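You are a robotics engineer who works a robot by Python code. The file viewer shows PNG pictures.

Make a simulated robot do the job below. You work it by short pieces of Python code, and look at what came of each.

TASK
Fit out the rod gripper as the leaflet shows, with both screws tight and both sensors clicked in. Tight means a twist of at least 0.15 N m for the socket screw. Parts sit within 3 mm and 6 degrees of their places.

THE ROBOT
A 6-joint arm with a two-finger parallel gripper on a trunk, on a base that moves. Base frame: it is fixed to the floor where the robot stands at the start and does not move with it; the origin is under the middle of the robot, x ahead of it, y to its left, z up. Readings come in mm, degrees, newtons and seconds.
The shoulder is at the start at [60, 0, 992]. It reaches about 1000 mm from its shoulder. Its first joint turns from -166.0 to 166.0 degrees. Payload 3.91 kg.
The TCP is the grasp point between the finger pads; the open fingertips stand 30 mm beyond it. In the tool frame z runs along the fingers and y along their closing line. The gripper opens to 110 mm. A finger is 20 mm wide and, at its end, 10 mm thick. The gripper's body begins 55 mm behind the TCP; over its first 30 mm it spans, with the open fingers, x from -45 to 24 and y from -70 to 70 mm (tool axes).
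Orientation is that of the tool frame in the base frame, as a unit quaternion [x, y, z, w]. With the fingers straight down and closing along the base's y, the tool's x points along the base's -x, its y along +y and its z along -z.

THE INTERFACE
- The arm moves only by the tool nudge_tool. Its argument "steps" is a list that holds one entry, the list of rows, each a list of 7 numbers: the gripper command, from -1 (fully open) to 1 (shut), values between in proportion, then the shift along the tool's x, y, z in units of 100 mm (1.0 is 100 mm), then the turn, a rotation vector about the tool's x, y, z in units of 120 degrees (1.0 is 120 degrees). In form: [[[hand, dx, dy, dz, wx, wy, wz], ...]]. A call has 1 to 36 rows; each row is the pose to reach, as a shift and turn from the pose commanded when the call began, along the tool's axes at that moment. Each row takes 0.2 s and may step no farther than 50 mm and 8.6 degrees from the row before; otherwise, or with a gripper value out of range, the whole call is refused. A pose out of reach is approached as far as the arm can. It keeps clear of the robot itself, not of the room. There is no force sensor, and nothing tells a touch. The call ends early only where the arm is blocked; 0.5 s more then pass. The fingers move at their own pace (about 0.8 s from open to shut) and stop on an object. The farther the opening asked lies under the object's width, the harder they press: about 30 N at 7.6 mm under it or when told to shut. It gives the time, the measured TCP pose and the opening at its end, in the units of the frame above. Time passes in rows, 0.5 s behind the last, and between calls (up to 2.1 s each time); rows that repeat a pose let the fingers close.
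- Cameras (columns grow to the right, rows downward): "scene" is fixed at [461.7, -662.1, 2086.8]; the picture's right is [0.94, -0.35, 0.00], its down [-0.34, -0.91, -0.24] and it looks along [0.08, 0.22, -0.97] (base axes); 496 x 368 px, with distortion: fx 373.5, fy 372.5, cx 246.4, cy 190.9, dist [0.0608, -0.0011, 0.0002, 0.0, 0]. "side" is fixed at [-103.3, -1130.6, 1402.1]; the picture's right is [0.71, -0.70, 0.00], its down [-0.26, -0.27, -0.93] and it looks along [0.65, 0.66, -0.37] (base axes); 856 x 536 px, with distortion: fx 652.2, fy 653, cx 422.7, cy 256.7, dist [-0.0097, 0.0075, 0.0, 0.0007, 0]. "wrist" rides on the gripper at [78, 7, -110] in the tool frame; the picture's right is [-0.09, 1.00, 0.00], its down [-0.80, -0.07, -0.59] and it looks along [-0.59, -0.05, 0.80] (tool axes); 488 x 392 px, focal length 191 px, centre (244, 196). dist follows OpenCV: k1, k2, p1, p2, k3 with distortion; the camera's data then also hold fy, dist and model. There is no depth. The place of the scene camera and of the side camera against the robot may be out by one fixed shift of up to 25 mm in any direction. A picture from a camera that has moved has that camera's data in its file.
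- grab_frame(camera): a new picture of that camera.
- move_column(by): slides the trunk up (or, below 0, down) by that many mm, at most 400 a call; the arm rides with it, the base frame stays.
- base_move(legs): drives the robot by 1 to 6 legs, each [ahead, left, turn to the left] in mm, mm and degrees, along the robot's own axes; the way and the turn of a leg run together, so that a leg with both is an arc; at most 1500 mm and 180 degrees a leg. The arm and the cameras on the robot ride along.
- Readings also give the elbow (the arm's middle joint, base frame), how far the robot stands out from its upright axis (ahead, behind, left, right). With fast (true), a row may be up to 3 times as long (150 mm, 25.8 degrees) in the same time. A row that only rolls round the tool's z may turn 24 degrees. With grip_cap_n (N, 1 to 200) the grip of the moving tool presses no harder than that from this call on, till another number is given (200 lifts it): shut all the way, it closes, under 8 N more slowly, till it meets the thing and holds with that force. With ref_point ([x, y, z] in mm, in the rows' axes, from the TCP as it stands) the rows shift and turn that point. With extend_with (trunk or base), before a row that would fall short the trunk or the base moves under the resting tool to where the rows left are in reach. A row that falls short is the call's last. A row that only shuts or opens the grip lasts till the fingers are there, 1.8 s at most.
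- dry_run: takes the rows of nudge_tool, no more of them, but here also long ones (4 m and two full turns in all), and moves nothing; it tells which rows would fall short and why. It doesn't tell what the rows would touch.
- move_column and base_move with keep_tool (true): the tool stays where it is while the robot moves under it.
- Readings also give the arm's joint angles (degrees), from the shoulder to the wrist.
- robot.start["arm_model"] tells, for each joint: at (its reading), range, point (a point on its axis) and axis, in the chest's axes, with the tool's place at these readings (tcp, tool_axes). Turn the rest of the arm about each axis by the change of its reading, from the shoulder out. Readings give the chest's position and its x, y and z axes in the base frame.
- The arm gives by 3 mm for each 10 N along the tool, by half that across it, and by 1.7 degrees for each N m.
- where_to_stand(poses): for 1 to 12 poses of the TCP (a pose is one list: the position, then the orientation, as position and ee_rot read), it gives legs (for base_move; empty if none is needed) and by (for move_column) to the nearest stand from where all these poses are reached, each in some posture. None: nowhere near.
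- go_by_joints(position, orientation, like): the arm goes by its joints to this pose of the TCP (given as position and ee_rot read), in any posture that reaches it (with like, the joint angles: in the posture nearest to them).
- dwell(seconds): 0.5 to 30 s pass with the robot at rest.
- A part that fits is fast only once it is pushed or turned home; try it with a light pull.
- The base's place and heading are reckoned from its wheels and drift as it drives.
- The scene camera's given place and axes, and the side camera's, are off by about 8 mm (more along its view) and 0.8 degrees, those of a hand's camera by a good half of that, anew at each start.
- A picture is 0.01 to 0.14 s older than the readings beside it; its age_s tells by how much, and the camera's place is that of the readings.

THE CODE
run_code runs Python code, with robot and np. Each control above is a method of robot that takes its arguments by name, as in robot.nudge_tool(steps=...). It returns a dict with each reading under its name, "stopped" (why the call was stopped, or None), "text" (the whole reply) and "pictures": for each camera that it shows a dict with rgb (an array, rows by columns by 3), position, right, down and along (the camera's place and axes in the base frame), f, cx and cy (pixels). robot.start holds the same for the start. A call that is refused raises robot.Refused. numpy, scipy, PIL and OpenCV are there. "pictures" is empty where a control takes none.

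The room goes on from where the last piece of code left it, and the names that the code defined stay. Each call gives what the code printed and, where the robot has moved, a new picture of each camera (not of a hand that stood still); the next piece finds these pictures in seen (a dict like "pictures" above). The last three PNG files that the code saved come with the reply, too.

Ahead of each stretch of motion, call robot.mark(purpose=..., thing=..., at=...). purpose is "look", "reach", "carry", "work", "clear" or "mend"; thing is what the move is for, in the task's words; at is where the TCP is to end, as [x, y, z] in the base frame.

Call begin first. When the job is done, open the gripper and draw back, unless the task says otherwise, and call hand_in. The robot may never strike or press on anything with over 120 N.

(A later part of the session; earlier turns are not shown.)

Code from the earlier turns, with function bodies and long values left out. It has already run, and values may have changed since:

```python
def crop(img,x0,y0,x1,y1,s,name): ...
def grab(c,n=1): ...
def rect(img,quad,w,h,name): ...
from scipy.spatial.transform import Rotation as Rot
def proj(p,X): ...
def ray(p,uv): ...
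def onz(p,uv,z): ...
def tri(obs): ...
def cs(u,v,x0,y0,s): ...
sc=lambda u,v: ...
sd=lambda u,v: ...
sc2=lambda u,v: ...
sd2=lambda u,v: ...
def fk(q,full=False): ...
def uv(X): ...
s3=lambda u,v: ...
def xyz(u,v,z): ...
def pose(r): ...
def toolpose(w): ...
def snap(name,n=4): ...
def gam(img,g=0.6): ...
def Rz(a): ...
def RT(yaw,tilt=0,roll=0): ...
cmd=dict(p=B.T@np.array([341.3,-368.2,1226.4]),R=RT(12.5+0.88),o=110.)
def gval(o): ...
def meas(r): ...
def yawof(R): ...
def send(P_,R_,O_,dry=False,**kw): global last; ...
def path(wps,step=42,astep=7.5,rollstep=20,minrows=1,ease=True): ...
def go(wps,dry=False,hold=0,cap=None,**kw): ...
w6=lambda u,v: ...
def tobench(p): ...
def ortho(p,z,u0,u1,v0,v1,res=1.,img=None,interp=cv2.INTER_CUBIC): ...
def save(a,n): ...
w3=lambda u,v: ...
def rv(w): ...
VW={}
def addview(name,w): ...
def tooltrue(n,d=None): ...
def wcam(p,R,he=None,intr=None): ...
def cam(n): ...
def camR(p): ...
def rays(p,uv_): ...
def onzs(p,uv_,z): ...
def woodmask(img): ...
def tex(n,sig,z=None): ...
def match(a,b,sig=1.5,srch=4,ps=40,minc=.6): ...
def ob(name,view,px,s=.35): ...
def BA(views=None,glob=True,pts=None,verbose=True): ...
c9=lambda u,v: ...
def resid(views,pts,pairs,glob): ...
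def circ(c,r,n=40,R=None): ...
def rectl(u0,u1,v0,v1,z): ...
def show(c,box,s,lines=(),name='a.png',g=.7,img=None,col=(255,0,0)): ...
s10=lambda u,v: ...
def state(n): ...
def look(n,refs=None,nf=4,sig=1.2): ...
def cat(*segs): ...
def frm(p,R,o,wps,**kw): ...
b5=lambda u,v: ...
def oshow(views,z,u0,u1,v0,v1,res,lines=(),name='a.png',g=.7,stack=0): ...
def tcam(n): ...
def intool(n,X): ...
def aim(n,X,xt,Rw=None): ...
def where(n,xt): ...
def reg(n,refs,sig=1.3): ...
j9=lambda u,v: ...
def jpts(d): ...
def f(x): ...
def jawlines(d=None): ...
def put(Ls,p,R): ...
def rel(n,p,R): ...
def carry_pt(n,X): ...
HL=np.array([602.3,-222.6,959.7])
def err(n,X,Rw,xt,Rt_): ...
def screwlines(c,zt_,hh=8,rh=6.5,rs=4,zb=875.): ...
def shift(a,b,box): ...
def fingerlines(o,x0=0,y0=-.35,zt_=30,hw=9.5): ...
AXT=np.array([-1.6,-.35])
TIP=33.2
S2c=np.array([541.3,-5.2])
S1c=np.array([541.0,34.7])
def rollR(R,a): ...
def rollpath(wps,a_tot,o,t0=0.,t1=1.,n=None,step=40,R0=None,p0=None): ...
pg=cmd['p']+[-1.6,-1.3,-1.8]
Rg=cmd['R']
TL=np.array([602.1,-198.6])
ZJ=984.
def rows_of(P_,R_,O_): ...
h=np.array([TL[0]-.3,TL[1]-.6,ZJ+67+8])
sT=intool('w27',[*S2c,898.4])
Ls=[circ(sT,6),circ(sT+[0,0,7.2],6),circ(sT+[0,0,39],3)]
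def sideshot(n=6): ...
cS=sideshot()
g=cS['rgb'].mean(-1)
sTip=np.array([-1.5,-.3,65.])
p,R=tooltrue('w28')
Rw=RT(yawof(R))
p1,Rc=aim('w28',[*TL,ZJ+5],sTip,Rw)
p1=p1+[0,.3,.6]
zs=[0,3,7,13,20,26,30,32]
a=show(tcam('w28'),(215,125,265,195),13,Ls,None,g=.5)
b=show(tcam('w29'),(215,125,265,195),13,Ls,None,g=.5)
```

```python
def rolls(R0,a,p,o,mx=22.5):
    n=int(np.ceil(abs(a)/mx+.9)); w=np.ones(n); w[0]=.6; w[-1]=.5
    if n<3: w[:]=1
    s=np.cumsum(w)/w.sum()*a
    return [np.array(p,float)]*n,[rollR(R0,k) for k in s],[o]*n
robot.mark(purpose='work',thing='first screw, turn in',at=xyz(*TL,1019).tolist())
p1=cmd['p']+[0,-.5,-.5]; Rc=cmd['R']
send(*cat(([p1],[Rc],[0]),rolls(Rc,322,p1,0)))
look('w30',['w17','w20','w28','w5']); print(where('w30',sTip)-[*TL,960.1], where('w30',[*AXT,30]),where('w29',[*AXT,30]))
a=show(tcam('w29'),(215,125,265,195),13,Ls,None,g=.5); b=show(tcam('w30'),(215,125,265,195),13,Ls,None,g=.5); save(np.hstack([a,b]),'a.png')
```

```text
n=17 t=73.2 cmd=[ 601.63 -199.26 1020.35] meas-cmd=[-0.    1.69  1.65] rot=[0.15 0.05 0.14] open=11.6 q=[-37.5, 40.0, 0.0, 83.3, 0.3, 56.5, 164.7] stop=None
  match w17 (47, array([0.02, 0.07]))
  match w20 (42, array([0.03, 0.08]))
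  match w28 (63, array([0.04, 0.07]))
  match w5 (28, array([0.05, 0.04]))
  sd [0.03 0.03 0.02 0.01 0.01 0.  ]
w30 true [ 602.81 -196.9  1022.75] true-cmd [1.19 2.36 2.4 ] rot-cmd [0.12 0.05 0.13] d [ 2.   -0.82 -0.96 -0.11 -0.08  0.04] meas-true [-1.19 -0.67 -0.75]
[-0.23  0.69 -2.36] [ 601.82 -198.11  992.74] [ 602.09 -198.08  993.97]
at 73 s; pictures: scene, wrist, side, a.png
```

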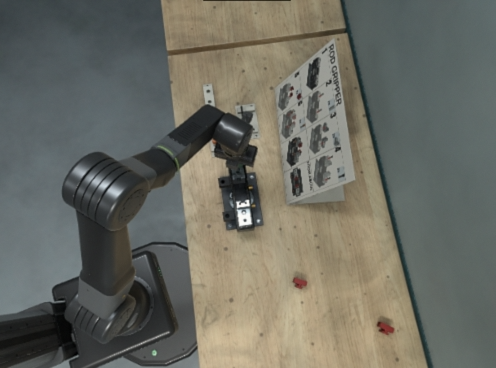

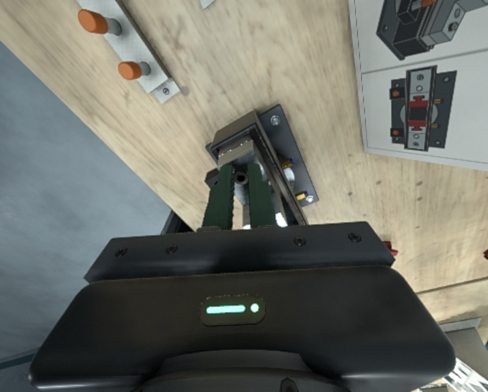

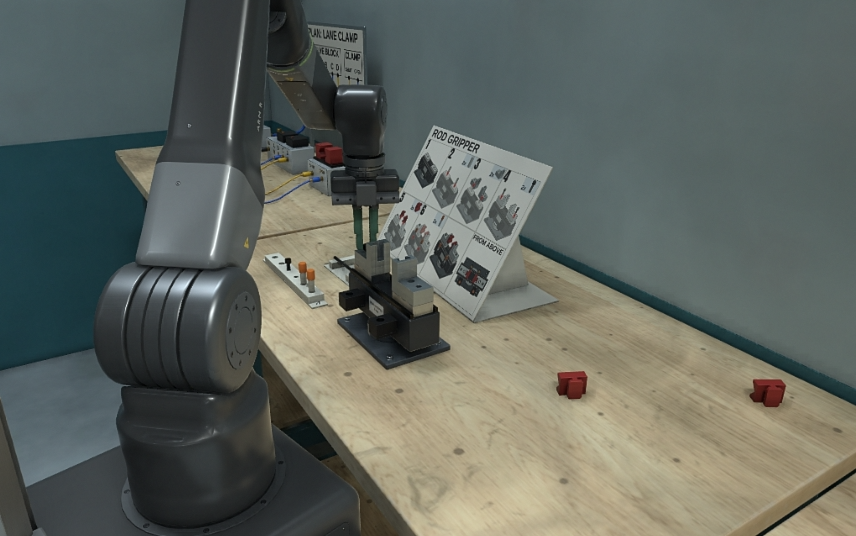

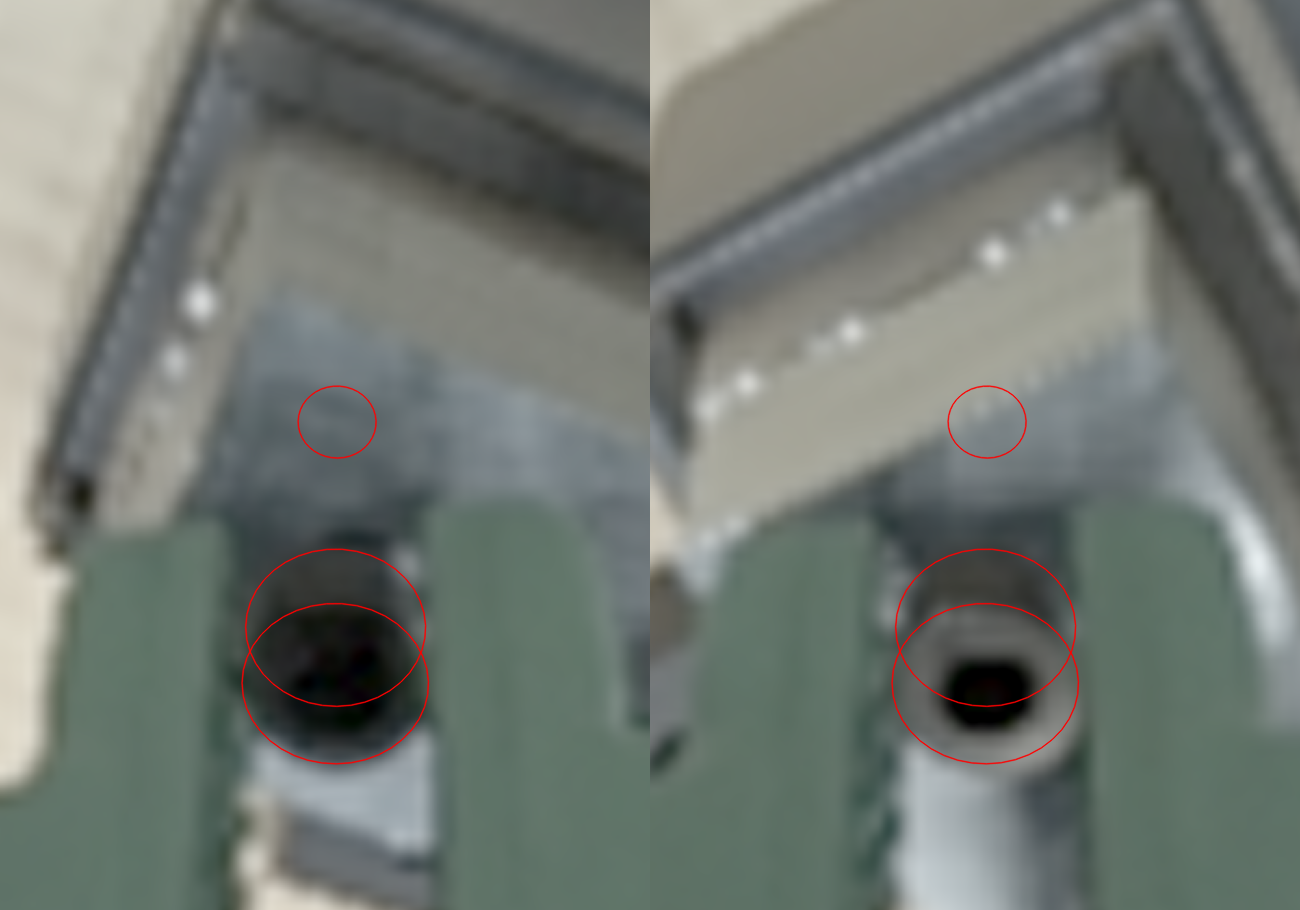

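```python
def blob(n,px,r=5):
    g=VW[n]['rgb'].mean(-1); x,y=int(round(px[0])),int(round(px[1])); a=g[y-r:y+r+1,x-r:x+r+1]; yy,xx=np.mgrid[y-r:y+r+1,x-r:x+r+1]
    m=(xx-px[0])**2+(yy-px[1])**2<=r*r; lo=a[m].min(); hi=np.percentile(a[m],65); w=np.clip((hi*.8+lo*.2-a)/(hi-lo),0,.6)*m
    return np.array([(w*xx).sum(),(w*yy).sum()])/w.sum()
def zon(n,px,c):
    cc=cam(n); d=rays(cc,px)[0]; o=cc['position']; t=((np.asarray(c)-o[:2])@d[:2])/(d[:2]@d[:2]); X=o+t*d; return X
b=blob('w30',(240.5,177.8)); print(b,zon('w30',b,TL),zon('w30',b,[601.9,-198.3]))
oshow(['w28','w29','w30'],ZJ,578,626,-255,-178,.11,[circ([*TL,ZJ],4.5),circ([*HL[:2],ZJ],6.5),rectl(584.2,620.2,-250.6,-184.6,ZJ)],'b.png')
```

```text
[240.46 177.69] [ 601.87 -198.47  995.06] [ 601.95 -198.33  995.33]
at 73 s; pictures: b.png
```

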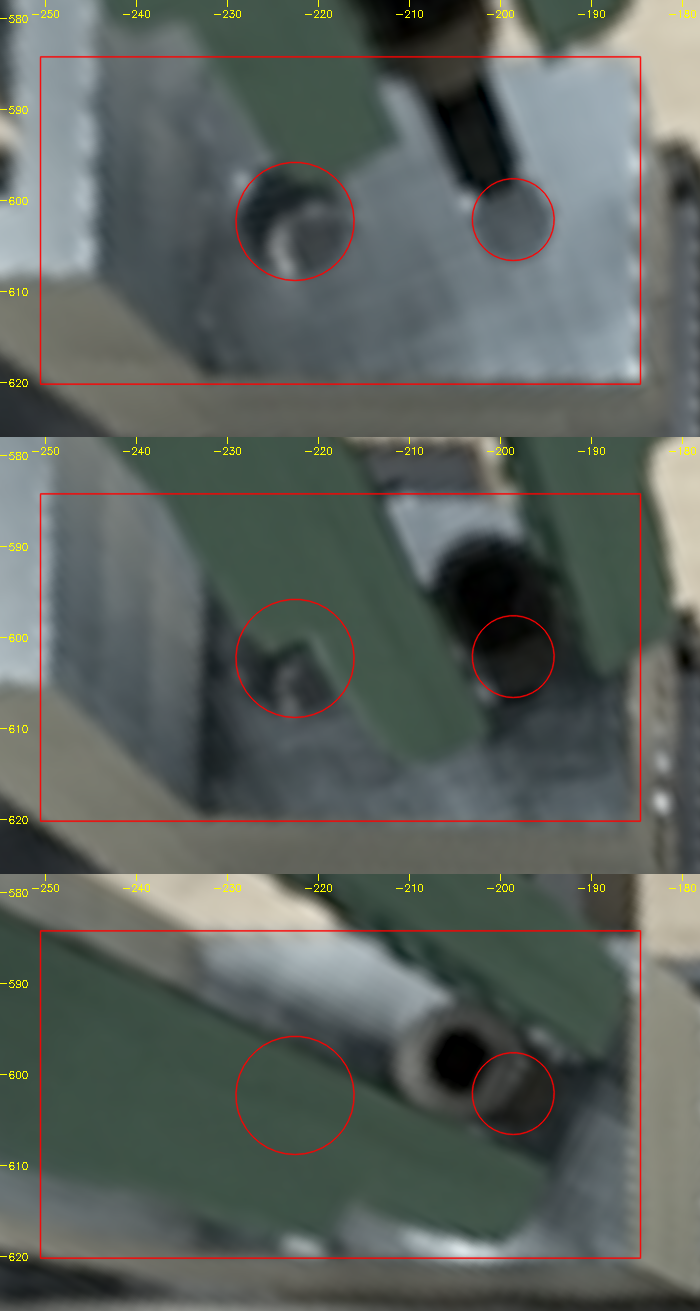

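```python
p1=cmd['p']+[0,0,-1]; Rc=cmd['R']
send(*cat(([cmd['p'].copy(),p1],[Rc]*2,[21,21]),rolls(Rc,-330,p1,21)))
look('w31',['w28','w29','w12']); print(where('w31',[*AXT,TIP]))
show('w31',(215,135,265,195),15,[circ([*TL,995.1],6),circ([*TL,995.1],3)],g=.45)
```

```text
n=18 t=77.7 cmd=[ 601.63 -199.26 1019.35] meas-cmd=[0.05 0.07 0.65] rot=[-0.09  0.25  0.32] open=21.5 q=[-37.4, 40.3, 0.0, 83.4, 0.3, 56.3, -165.5] stop=None
  match w28 (103, array([0.02, 0.06]))
  match w29 (94, array([0.02, 0.06]))
  match w12 (41, array([0.05, 0.13]))
  sd [0.02 0.01 0.01 0.   0.01 0.  ]
w31 true [ 603.86 -199.6  1020.2 ] true-cmd [ 2.23 -0.34  0.85] rot-cmd [-0.01  0.15  0.18] d [ 1.62 -1.5  -0.78  0.    0.04 -0.11] meas-true [-2.18  0.41 -0.2 ]
[ 602.27 -200.22  987.  ]
at 78 s; pictures: scene, wrist, side, a.png
```

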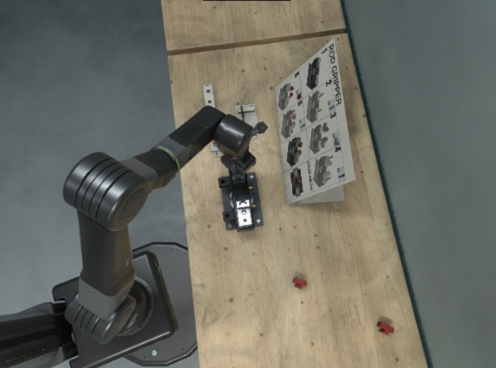

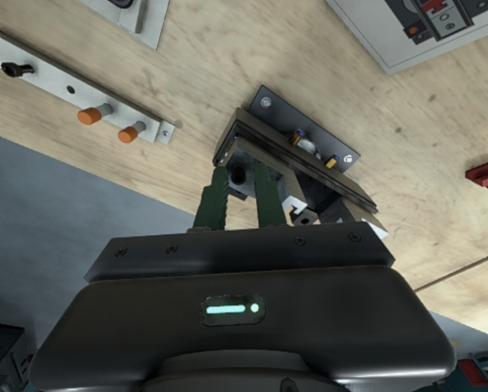

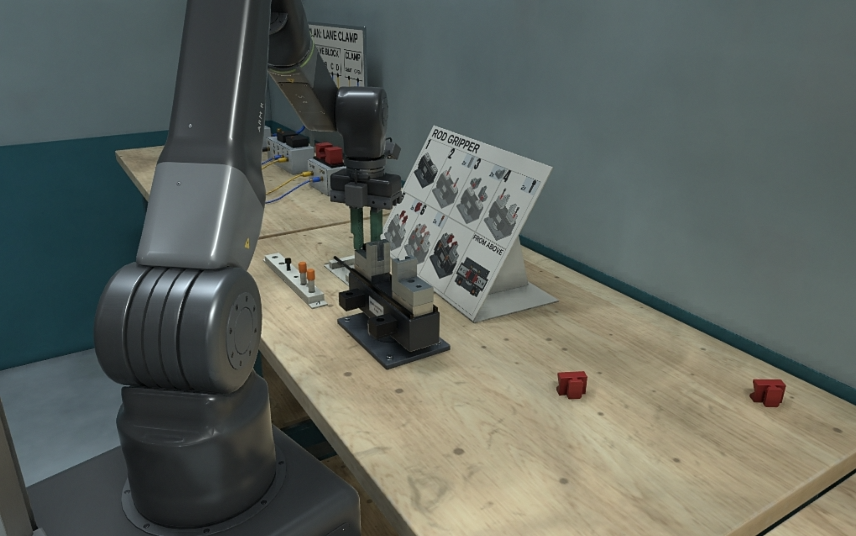

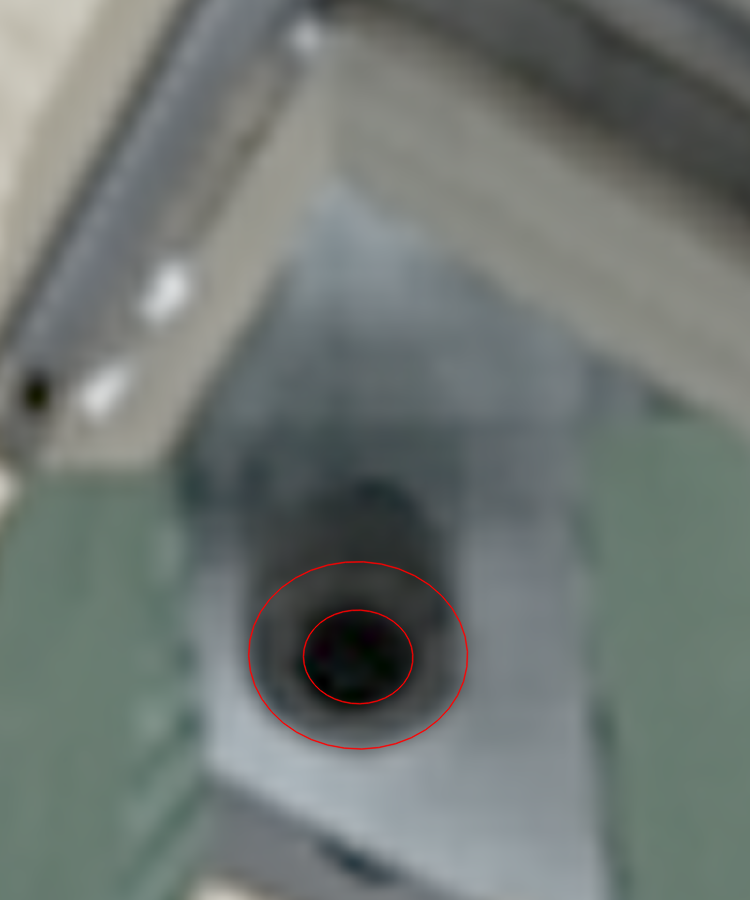

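```python
TL=np.array([601.9,-198.3])
def stroke(n,a,dp,refs,c):
    p1=cmd['p']+dp; Rc=cmd['R']
    send(*cat(([p1,p1],[Rc]*2,[cmd['o'],0]),rolls(Rc,a,p1,0)))
    look(n,refs); print('axis',where(n,[*AXT,TIP]))
    q=proj(cam(n),[*c,VW[n].get('zh',993.5)])[0]; b=blob(n,q); b=blob(n,b); print('head',zon(n,b,c))
stroke('w32',330,[-.1,1.2,-.4],['w30','w20','w28'],TL)
a=show(tcam('w30'),(215,135,265,195),13,(),None,g=.5); b=show(tcam('w32'),(215,135,265,195),13,(),None,g=.5); save(np.hstack([a,b]),'a.png')
```

```text
n=18 t=81.9 cmd=[ 601.53 -198.06 1018.95] meas-cmd=[ 0.01  1.81 -0.25] rot=[ 0.31  0.04 -0.06] open=12.2 q=[-37.5, 40.3, 0.0, 83.5, 0.4, 55.8, 164.8] stop=None
  match w30 (97, array([0.01, 0.04]))
  match w20 (43, array([0.03, 0.07]))
  match w28 (62, array([0.04, 0.06]))
  sd [0.02 0.02 0.01 0.01 0.01 0.  ]
w32 true [ 603.09 -196.46 1019.38] true-cmd [1.56 1.61 0.43] rot-cmd [ 0.36 -0.08 -0.05] d [ 3.46 -0.95  0.52 -0.14 -0.    0.09] meas-true [-1.55  0.2  -0.68]
axis [ 602.16 -197.51  986.17]
head [ 601.97 -198.34  994.12]
at 82 s; pictures: scene, wrist, side, a.png
```

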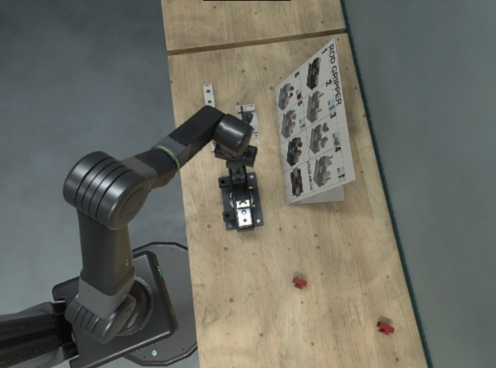

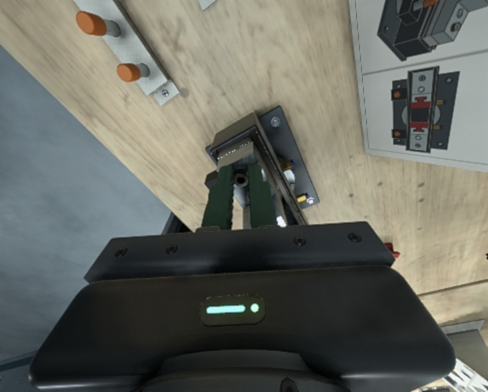

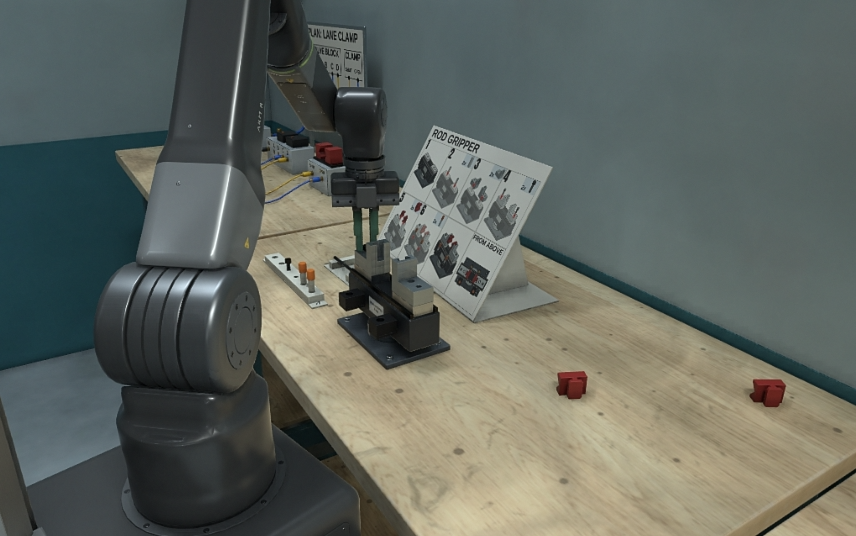

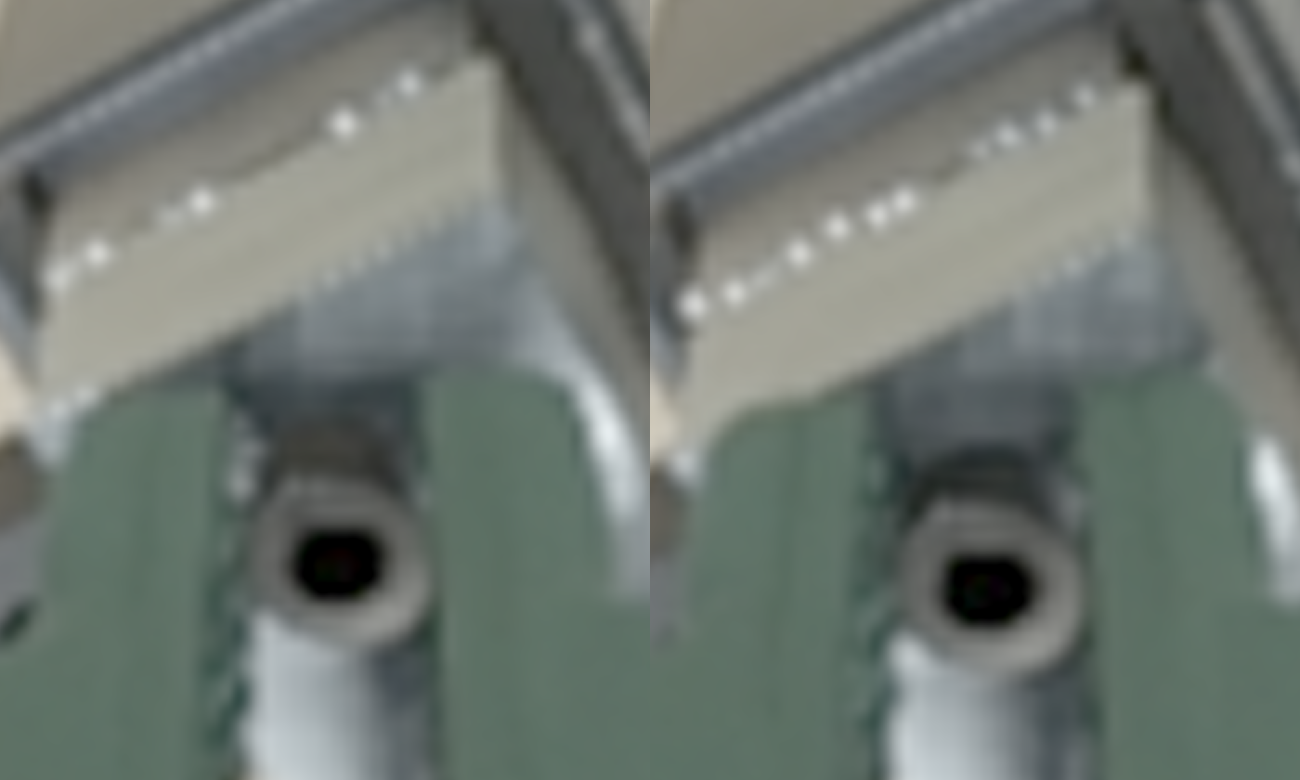

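```python
def cycle(n,c,refs,a=330,dp=(0,0,0),zh=993):
    p0=cmd['p'].copy(); p1=p0+dp; Rc=cmd['R']
    back=rolls(Rc,-a,p0,21); Rb=back[1][-1]
    send(*cat(([p0],[Rc],[21]),back,([p1]*(2 if np.any(dp) else 1),[Rb]*(2 if np.any(dp) else 1),[21,0] if np.any(dp) else [0]),rolls(Rb,a,p1,0)))
    look(n,refs); print('axis',where(n,[*AXT,TIP]))
    q=proj(cam(n),[*c,zh])[0]; b=blob(n,q); b=blob(n,b); X=zon(n,b,c); print('head',X); return X
X=cycle('w33',TL,['w32','w30'],dp=(0,-.3,0))
if X[2]<993.6: X=cycle('w34',TL,['w32','w33'],zh=992)
save(np.hstack([show(tcam(n),(222,155,258,195),13,(),None,g=.5) for n in list(VW)[-3:]]),'a.png')
```

```text
n=35 t=90.4 cmd=[ 601.53 -198.36 1018.95] meas-cmd=[ 0.95  2.01 -1.65] rot=[ 0.27  0.45 -0.22] open=11.7 q=[-37.4, 40.5, 0.0, 83.3, 0.7, 56.1, 164.6] stop=None
  match w32 (96, array([0.02, 0.04]))
  match w30 (96, array([0.02, 0.03]))
  sd [0.02 0.02 0.01 0.01 0.01 0.  ]
w33 true [ 603.19 -196.71 1018.08] true-cmd [ 1.66  1.65 -0.87] rot-cmd [ 0.21  0.35 -0.15] d [ 2.76 -0.55  1.25 -0.05  0.    0.07] meas-true [-0.71  0.36 -0.78]
axis [ 602.01 -197.85  984.88]
head [ 602.15 -198.45  993.33]
n=34 t=98.8 cmd=[ 601.53 -198.36 1018.95] meas-cmd=[ 0.96  2.42 -1.15] rot=[ 0.17  0.21 -0.22] open=12.0 q=[-37.5, 40.4, 0.0, 83.4, 0.4, 56.0, 164.9] stop=None
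  match w32 (99, array([0.01, 0.04]))
  match w33 (96, array([0.01, 0.03]))
  sd [0.02 0.01 0.01 0.   0.01 0.  ]
w34 true [ 603.16 -196.37 1018.61] true-cmd [ 1.63  1.99 -0.33] rot-cmd [ 0.16  0.13 -0.07] d [ 1.66 -1.13 -0.41 -0.06 -0.01  0.17] meas-true [-0.67  0.43 -0.81]
axis [ 602.11 -197.54  985.41]
head [ 601.97 -198.34  991.83]
at 99 s; pictures: scene, wrist, side, a.png
```

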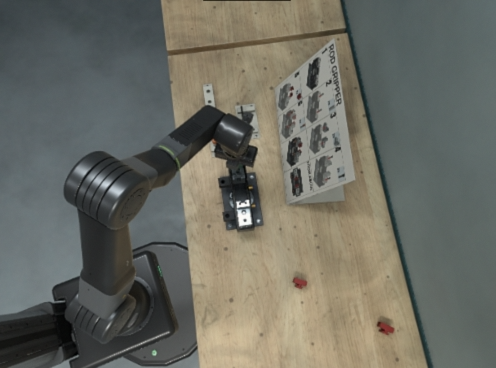

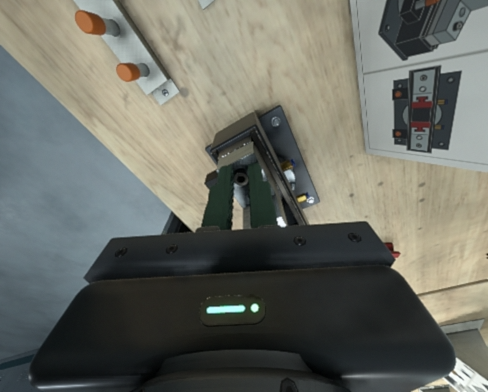

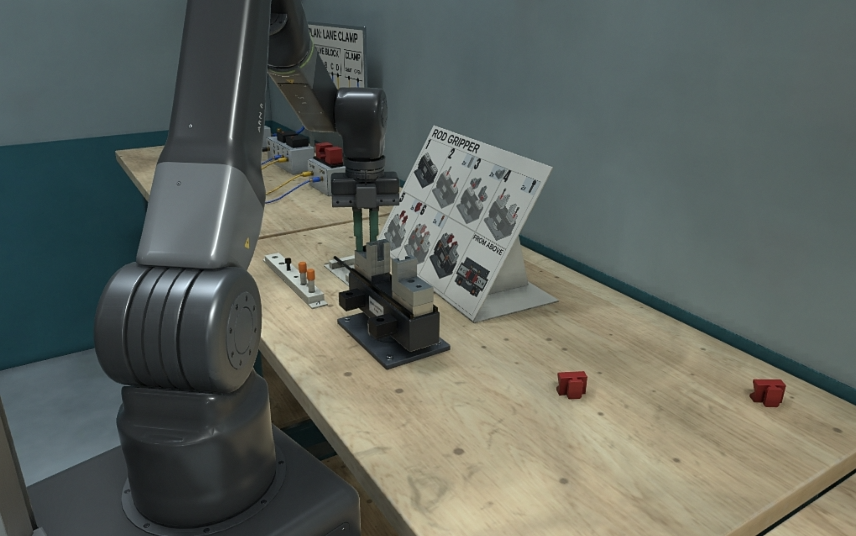

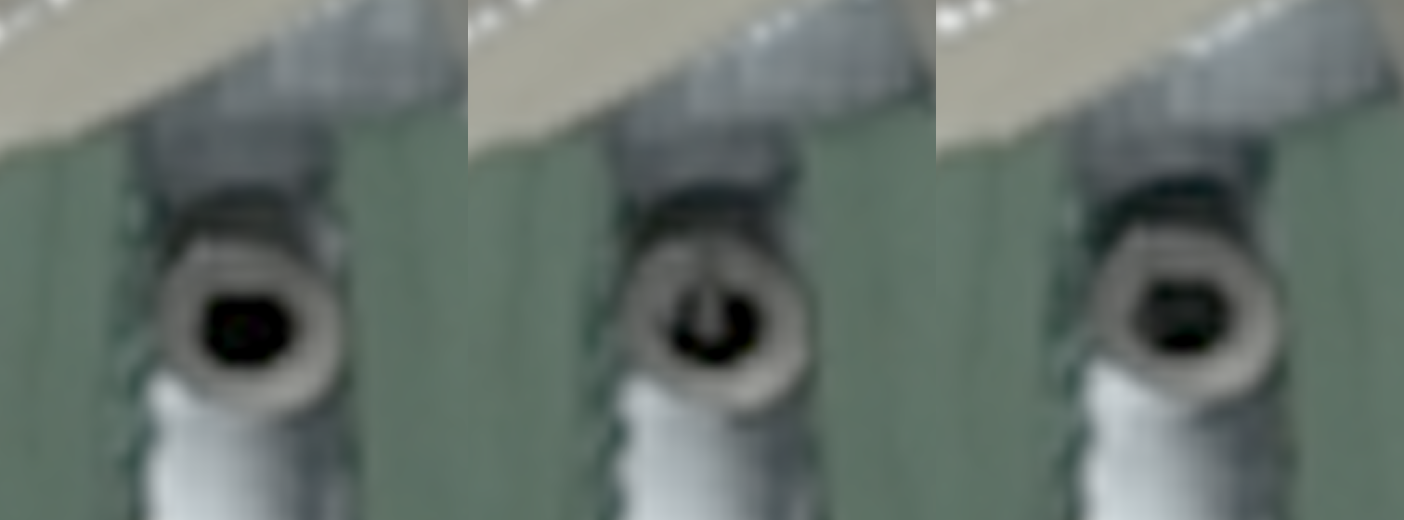

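```python
X=cycle('w35',TL,['w34','w33','w32'],zh=991)
save(np.hstack([show(tcam(n),(222,155,258,195),13,(),None,g=.5) for n in list(VW)[-3:]]),'a.png')
for n in('w30','w32','w33','w34','w35'): print(n,round(yawof(tooltrue(n)[1]),3),round(yawof(VW[n]['cmd']['R']),3))
```

```text
n=34 t=107.2 cmd=[ 601.53 -198.36 1018.95] meas-cmd=[0.38 1.37 0.35] rot=[-0.14  0.41  0.04] open=12.3 q=[-37.4, 40.4, 0.0, 83.0, 0.5, 56.7, 164.5] stop=None
  match w34 (99, array([0.02, 0.03]))
  match w33 (94, array([0.02, 0.04]))
  match w32 (96, array([0.01, 0.04]))
  sd [0.02 0.01 0.01 0.   0.   0.  ]
w35 true [ 602.94 -197.03 1020.26] true-cmd [1.41 1.33 1.32] rot-cmd [-0.1   0.39  0.19] d [ 1.65  0.24  0.29 -0.12 -0.07  0.11] meas-true [-1.03  0.04 -0.96]
axis [ 601.75 -198.36  987.07]
head [ 601.88 -198.29  991.46]
w30 -113.917 -114.05
w32 -114.103 -114.05
w33 -114.202 -114.05
w34 -114.121 -114.05
w35 -113.856 -114.05
at 107 s; pictures: scene, wrist, side, a.png
```

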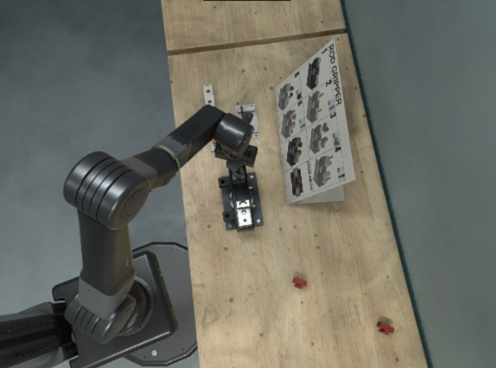

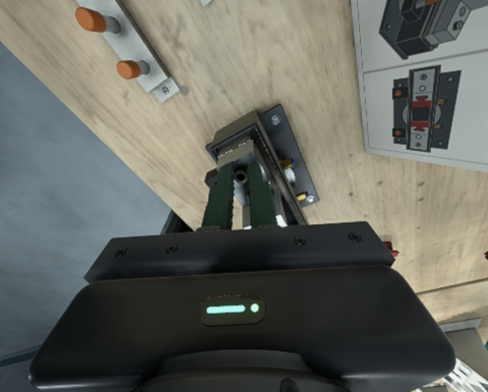

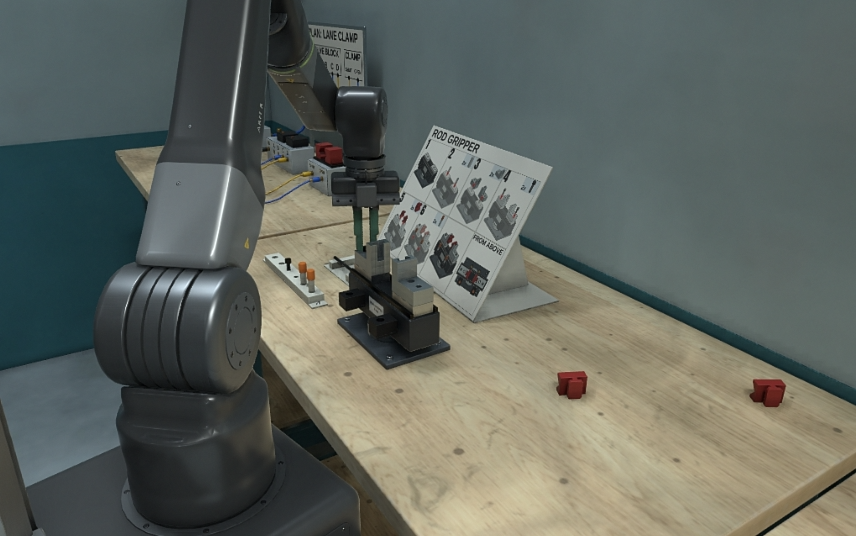

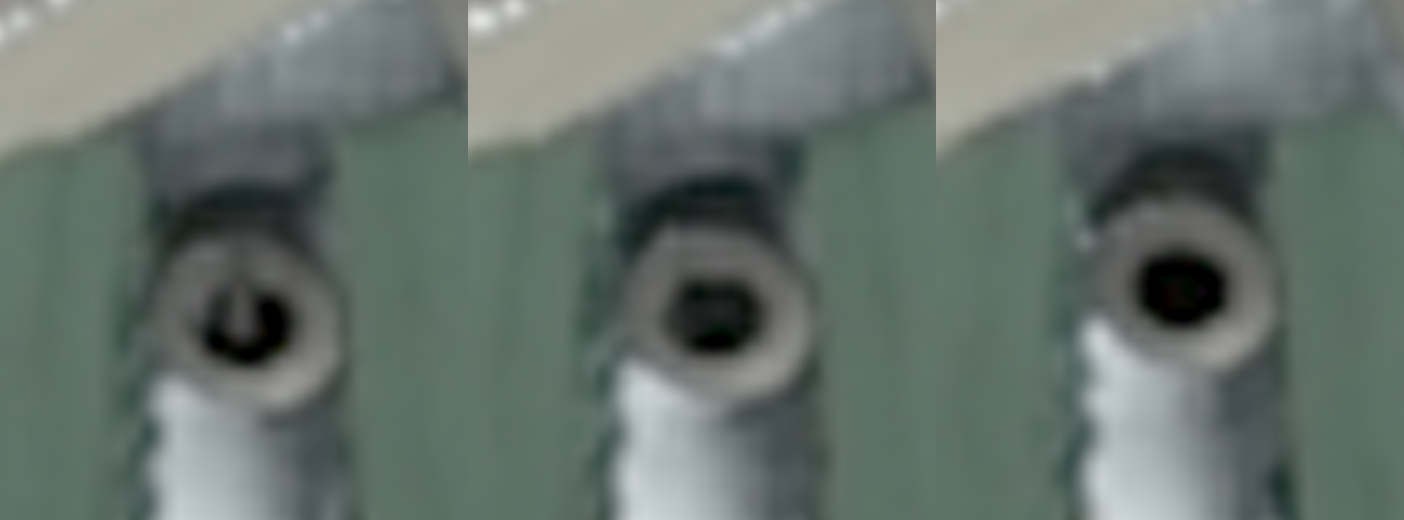

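```python
look('w35b',['w35','w34'],nf=6)
send([cmd['p'].copy()],[cmd['R']],[21])
look('w36',['w35','w35b','w34'],nf=6)
for n in('w35','w35b','w36'): print(n,round(yawof(tooltrue(n)[1]),3),tooltrue(n)[0],Rot.from_matrix(VW[n]['R']).as_euler('zyx',degrees=True).round(3).tolist())
print(Rot.from_matrix(tooltrue('w36')[1]@tooltrue('w35b')[1].T).as_rotvec(degrees=True).round(3).tolist())
save(np.hstack([show(tcam(n),(222,155,258,195),16,(),None,g=.5) for n in list(VW)[-2:]]),'a.png')
```

```text
match w35 (100, array([0.01, 0.02]))
  match w34 (99, array([0.02, 0.03]))
  sd [0.02 0.01 0.01 0.   0.   0.  ]
w35b true [ 602.93 -197.03 1020.26] true-cmd [1.41 1.33 1.31] rot-cmd [-0.1   0.39  0.19] d [ 1.65  0.24  0.29 -0.12 -0.07  0.11] meas-true [-1.03  0.04 -0.96]
n=1 t=107.9 cmd=[ 601.53 -198.36 1018.95] meas-cmd=[2.16 0.74 1.85] rot=[-0.26  0.01 -0.06] open=20.9 q=[-37.5, 40.4, 0.0, 83.1, 0.0, 56.5, 165.1] stop=None
  match w35 (97, array([0.02, 0.04]))
  match w35b (97, array([0.02, 0.04]))
  match w34 (94, array([0.02, 0.04]))
  sd [0.02 0.01 0.01 0.   0.   0.  ]
w36 true [ 604.85 -197.1  1020.42] true-cmd [3.33 1.27 1.48] rot-cmd [-0.17 -0.02 -0.15] d [ 1.68  0.1  -0.31  0.02 -0.04 -0.08] meas-true [-1.17 -0.53  0.38]
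w35 -113.856 [ 602.94 -197.03 1020.26] [-66.032, -0.457, -179.882]
w35b -113.856 [ 602.93 -197.03 1020.26] [-66.032, -0.457, -179.882]
w36 -114.199 [ 604.85 -197.1  1020.42] [-65.884, -0.031, 179.908]
[-0.077, -0.404, -0.342]
at 108 s; pictures: scene, wrist, side, a.png
```

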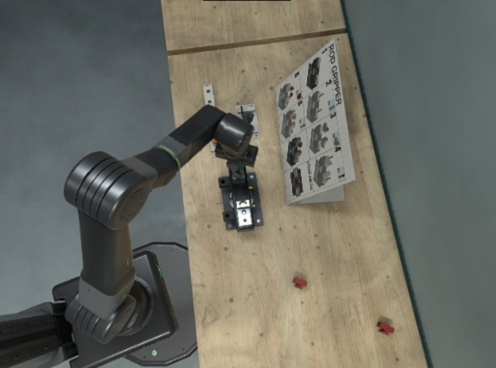

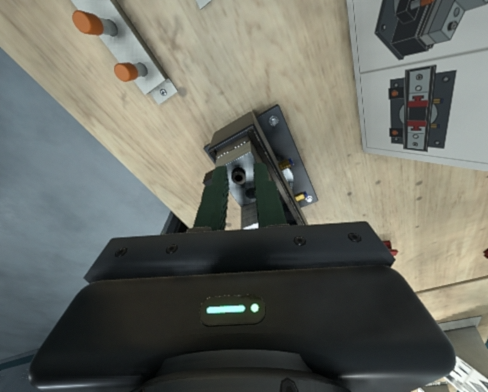

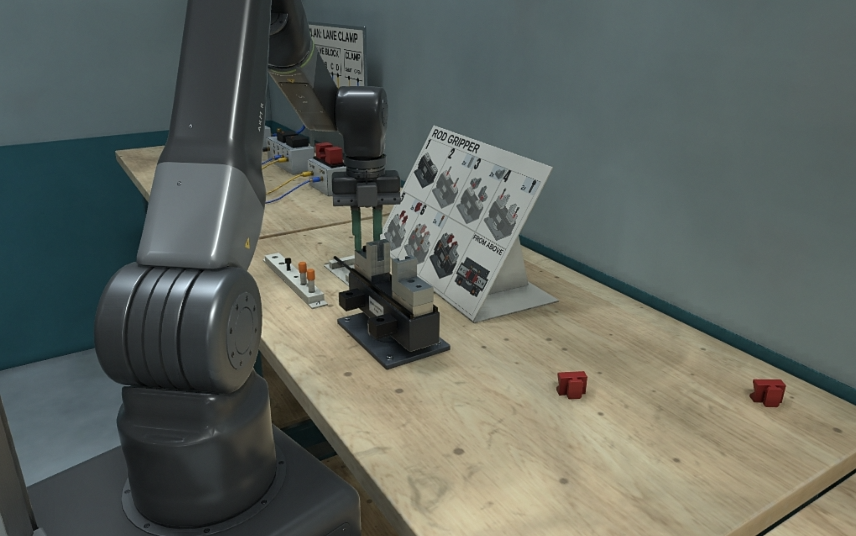

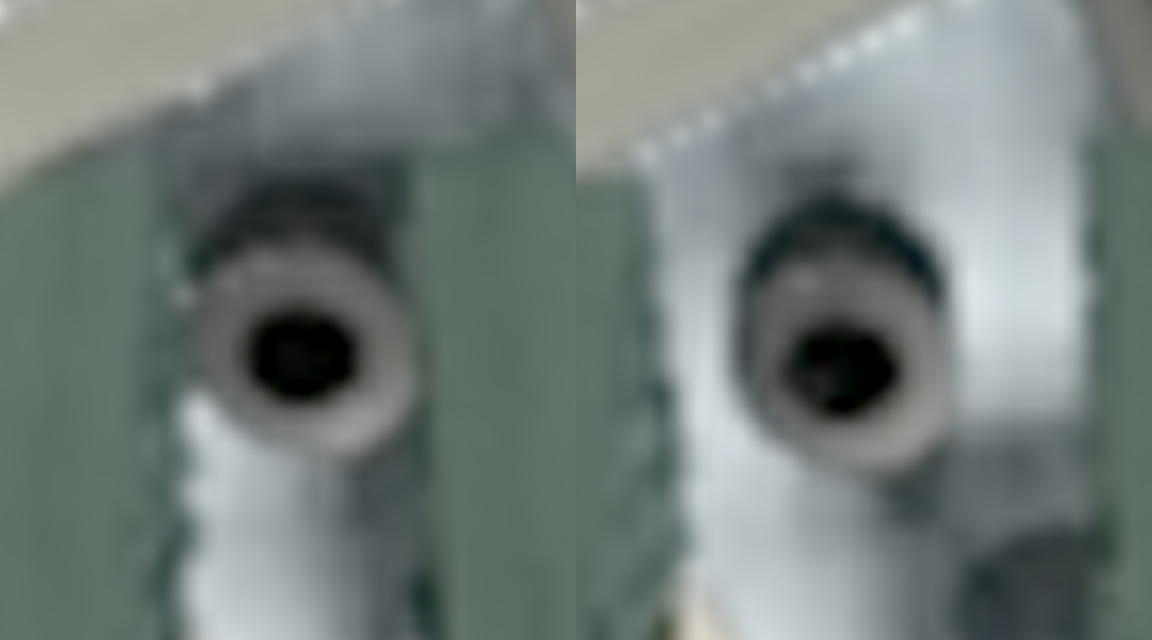

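```python
print(where('w36',[*AXT,TIP]))
def snug(n,dp,refs,a=60):
    p1=cmd['p']+dp; Rc=cmd['R']
    back=([cmd['p']+np.array(dp)*k/3 for k in(1,2,3)],[rollR(Rc,-a*k/3) for k in(1,2,3)],[21]*3); Rb=back[1][-1]
    send(*cat(back,([p1,p1],[Rb]*2,[21,0]),rolls(Rb,a,p1,0,mx=12)),fast=True)
    look(n+'a',refs,nf=5); print('axis',where(n+'a',[*AXT,TIP]))
    send([cmd['p'].copy()],[cmd['R']],[21])
    look(n+'b',[n+'a']+refs[:1],nf=5)
    w=Rot.from_matrix(tooltrue(n+'b')[1]@tooltrue(n+'a')[1].T).as_rotvec(degrees=True)
    print('spring back',w.round(3).tolist(),tooltrue(n+'b')[0]-tooltrue(n+'a')[0],'torque',round(-w[2]/1.7,3))
snug('w37',[-1.3,0,-1.5],['w35','w36'])
for n in('w36','w37b'):
    q=proj(cam(n),[*TL,991.3])[0]; b=blob(n,blob(n,q)); print(zon(n,b,TL))
save(np.hstack([show(tcam(n),(222,155,258,195),13,(),None,g=.5) for n in list(VW)[-3:]]),'a.png')
```

```text
[ 603.89 -198.46  987.22]
n=11 t=110.9 cmd=[ 600.23 -198.36 1017.45] meas-cmd=[-0.24  1.25  1.25] rot=[ 0.05 -0.18 -0.06] open=12.1 q=[-37.6, 40.4, 0.0, 83.7, 0.0, 55.8, 165.1] stop=None
  match w35 (99, array([0.01, 0.05]))
  match w36 (98, array([0.01, 0.03]))
  sd [0.02 0.01 0.01 0.   0.01 0.  ]
w37a true [ 602.3  -197.98 1018.23] true-cmd [2.07 0.38 0.78] rot-cmd [-0.02 -0.16  0.02] d [ 1.93 -0.52 -0.38  0.03 -0.1   0.01] meas-true [-2.31  0.87  0.47]
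axis [ 601.41 -199.25  985.02]
n=1 t=111.6 cmd=[ 600.23 -198.36 1017.45] meas-cmd=[0.14 0.93 1.65] rot=[-0.11 -0.17 -0.06] open=21.3 q=[-37.6, 40.3, 0.0, 83.6, 0.0, 55.9, 165.2] stop=None
  match w37a (96, array([0.01, 0.05]))
  match w35 (96, array([0.02, 0.04]))
  sd [0.02 0.01 0.01 0.   0.01 0.  ]
w37b true [ 602.69 -198.28 1018.64] true-cmd [2.47 0.08 1.19] rot-cmd [-0.12 -0.11 -0.07] d [ 1.93 -0.52 -0.4   0.01 -0.09 -0.01] meas-true [-2.33  0.84  0.46]
spring back [-0.104, 0.046, -0.087] [ 0.4  -0.3   0.41] torque 0.051
[ 601.86 -198.27  991.54]
[ 601.91 -198.31  991.49]
at 112 s; pictures: scene, wrist, side, a.png
```

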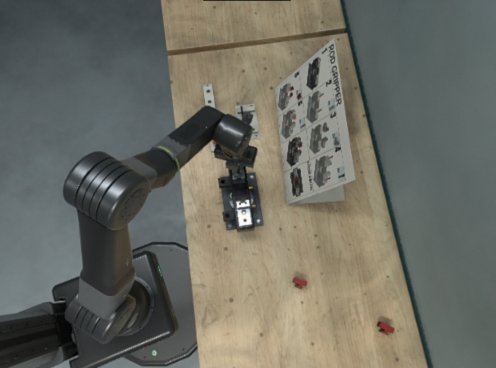

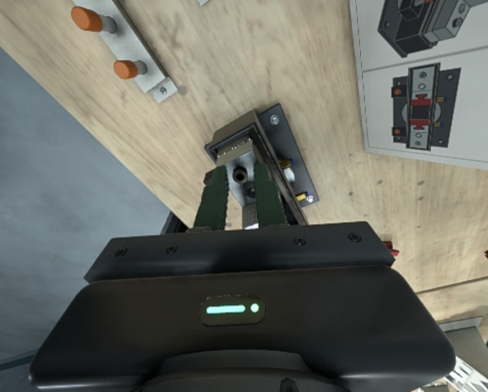

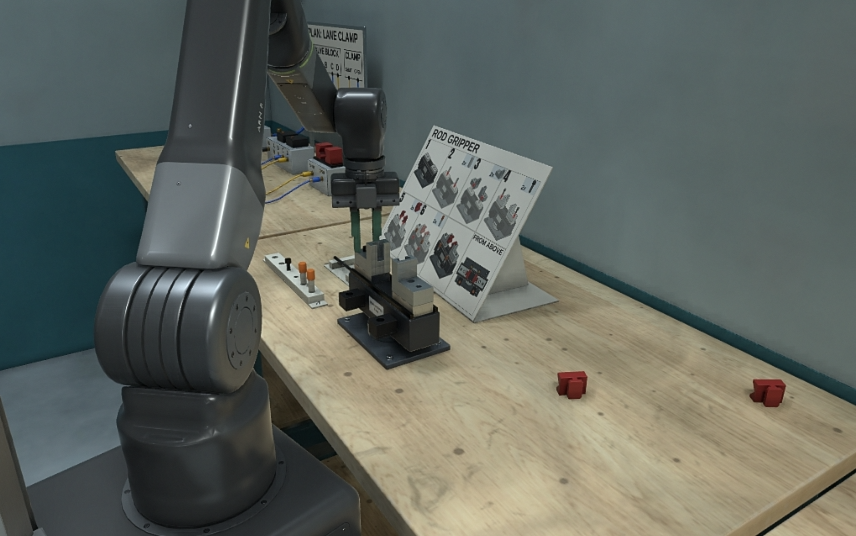

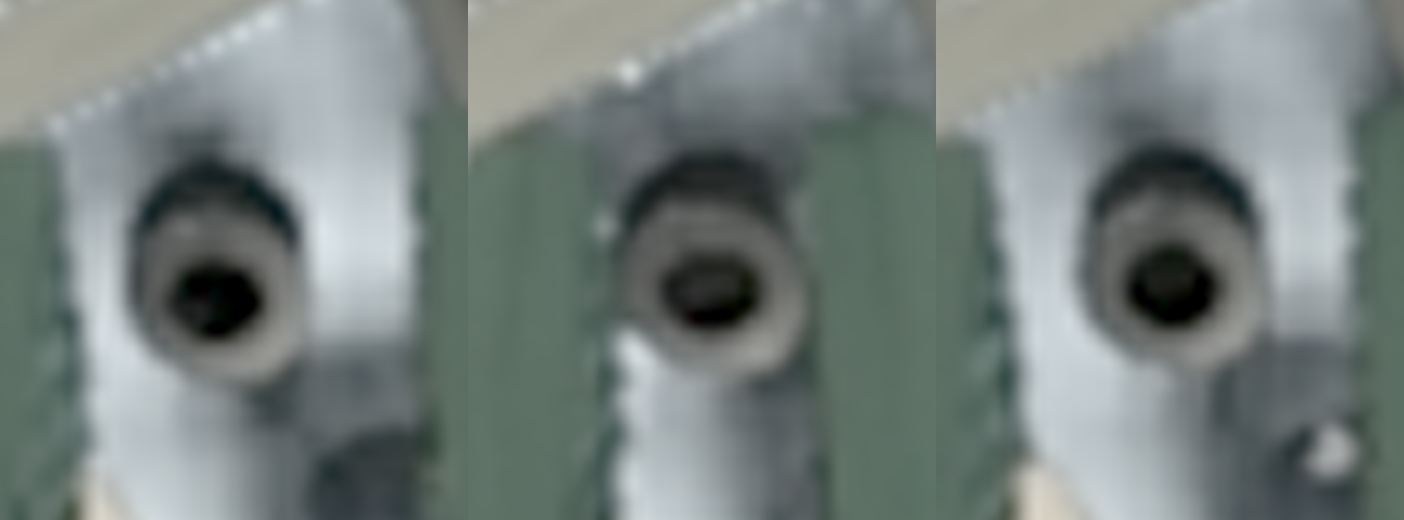

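```python
robot.mark(purpose='work',thing='first screw, try with a pull',at=xyz(*TL,1019).tolist())
p0=cmd['p'].copy(); Rc=cmd['R']
send([p0]+[p0+[0,0,k] for k in(3,6,9,12)],[Rc]*5,[0]*5)
look('w38',['w37b','w37a']); print('axis',where('w38',[*AXT,TIP]),'before',where('w37b',[*AXT,TIP]))
save(np.hstack([show(tcam(n),(222,155,258,195),16,(),None,g=.5) for n in ('w37a','w38')]),'a.png')
```

```text
n=5 t=113.9 cmd=[ 600.23 -198.36 1029.45] meas-cmd=[ 0.18 -0.19  1.45] rot=[-0.26  0.01 -0.12] open=0.1 q=[-37.7, 39.3, 0.0, 83.1, 0.0, 57.6, 165.3] stop=None
  match w37b (94, array([0.02, 0.03]))
  match w37a (95, array([0.02, 0.03]))
  sd [0.02 0.02 0.01 0.01 0.01 0.  ]
w38 true [ 602.2  -197.7  1030.27] true-cmd [1.97 0.67 0.82] rot-cmd [-0.16 -0.1  -0.06] d [ 2.39 -0.84  0.05  0.01  0.01 -0.01] meas-true [-1.79 -0.86  0.63]
axis [ 601.28 -199.05  997.07] before [ 601.78 -199.61  985.43]
at 114 s; pictures: scene, wrist, side, a.png
```

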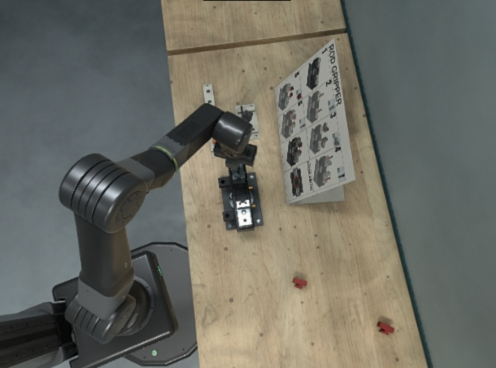

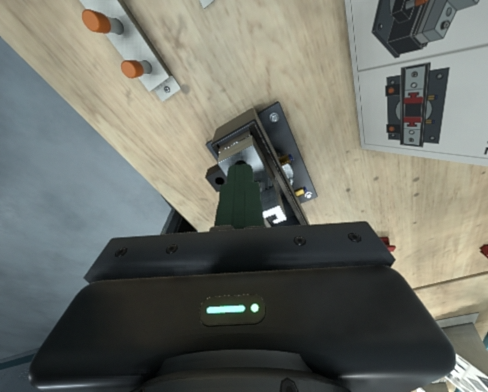

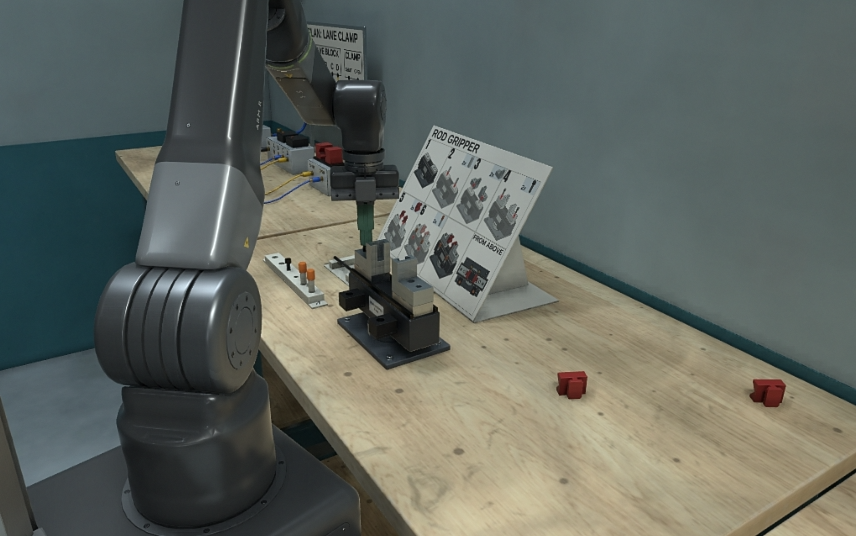

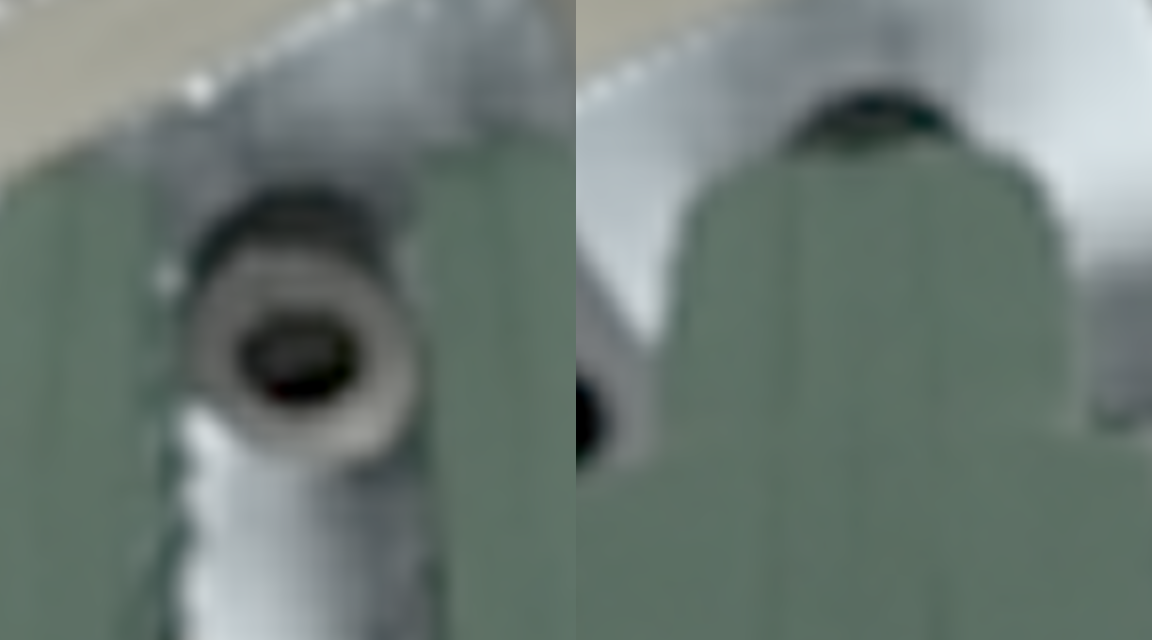

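```python
gS=np.array([S1c[0]-1.6,S1c[1]+.35,891.2+TIP])
robot.mark(purpose='reach',thing='second screw',at=xyz(*gS).tolist())
pg=gS-[0,0,.6]; Rfix=rv([.05,.0,-.05])@RT(0); p0=cmd['p'].copy()
go([(p0+[-8,40,8],RT(-95),14),((556,-30,1015),RT(-38),24),(pg+[0,-6,48],RT(-6),24),(pg+[0,0,22],Rfix,24),(pg+[0,0,5],Rfix,24),(pg,Rfix,24)],step=40)
look('w39',['w26','w3','w2'])
print(intool('w39',[*S1c,891.2]))
show('w39',(190,135,290,215),10,screwlines(S1c,898.4,7.2,6,3),g=.5)
```

```text
n=16 t=118.2 cmd=[539.4   35.05 923.8 ] meas-cmd=[0.23 0.8  0.2 ] rot=[-0.14 -0.24 -0.08] open=24.4 q=[-54.4, 64.2, 0.0, 52.8, -0.2, 62.9, 68.2] stop=None
  match w26 (46, array([0.03, 0.07]))
  match w3 (39, array([0.03, 0.1 ]))
  match w2 (53, array([0.03, 0.09]))
  sd [0.02 0.03 0.02 0.01 0.02 0.  ]
w39 true [539.32  34.52 924.98] true-cmd [-0.08 -0.53  1.18] rot-cmd [-0.12 -0.13 -0.18] d [-0.44 -0.14  0.83 -0.01 -0.03  0.02] meas-true [ 0.32  1.33 -0.98]
[-1.6   0.23 33.79]
at 118 s; pictures: scene, wrist, side, a.png
```

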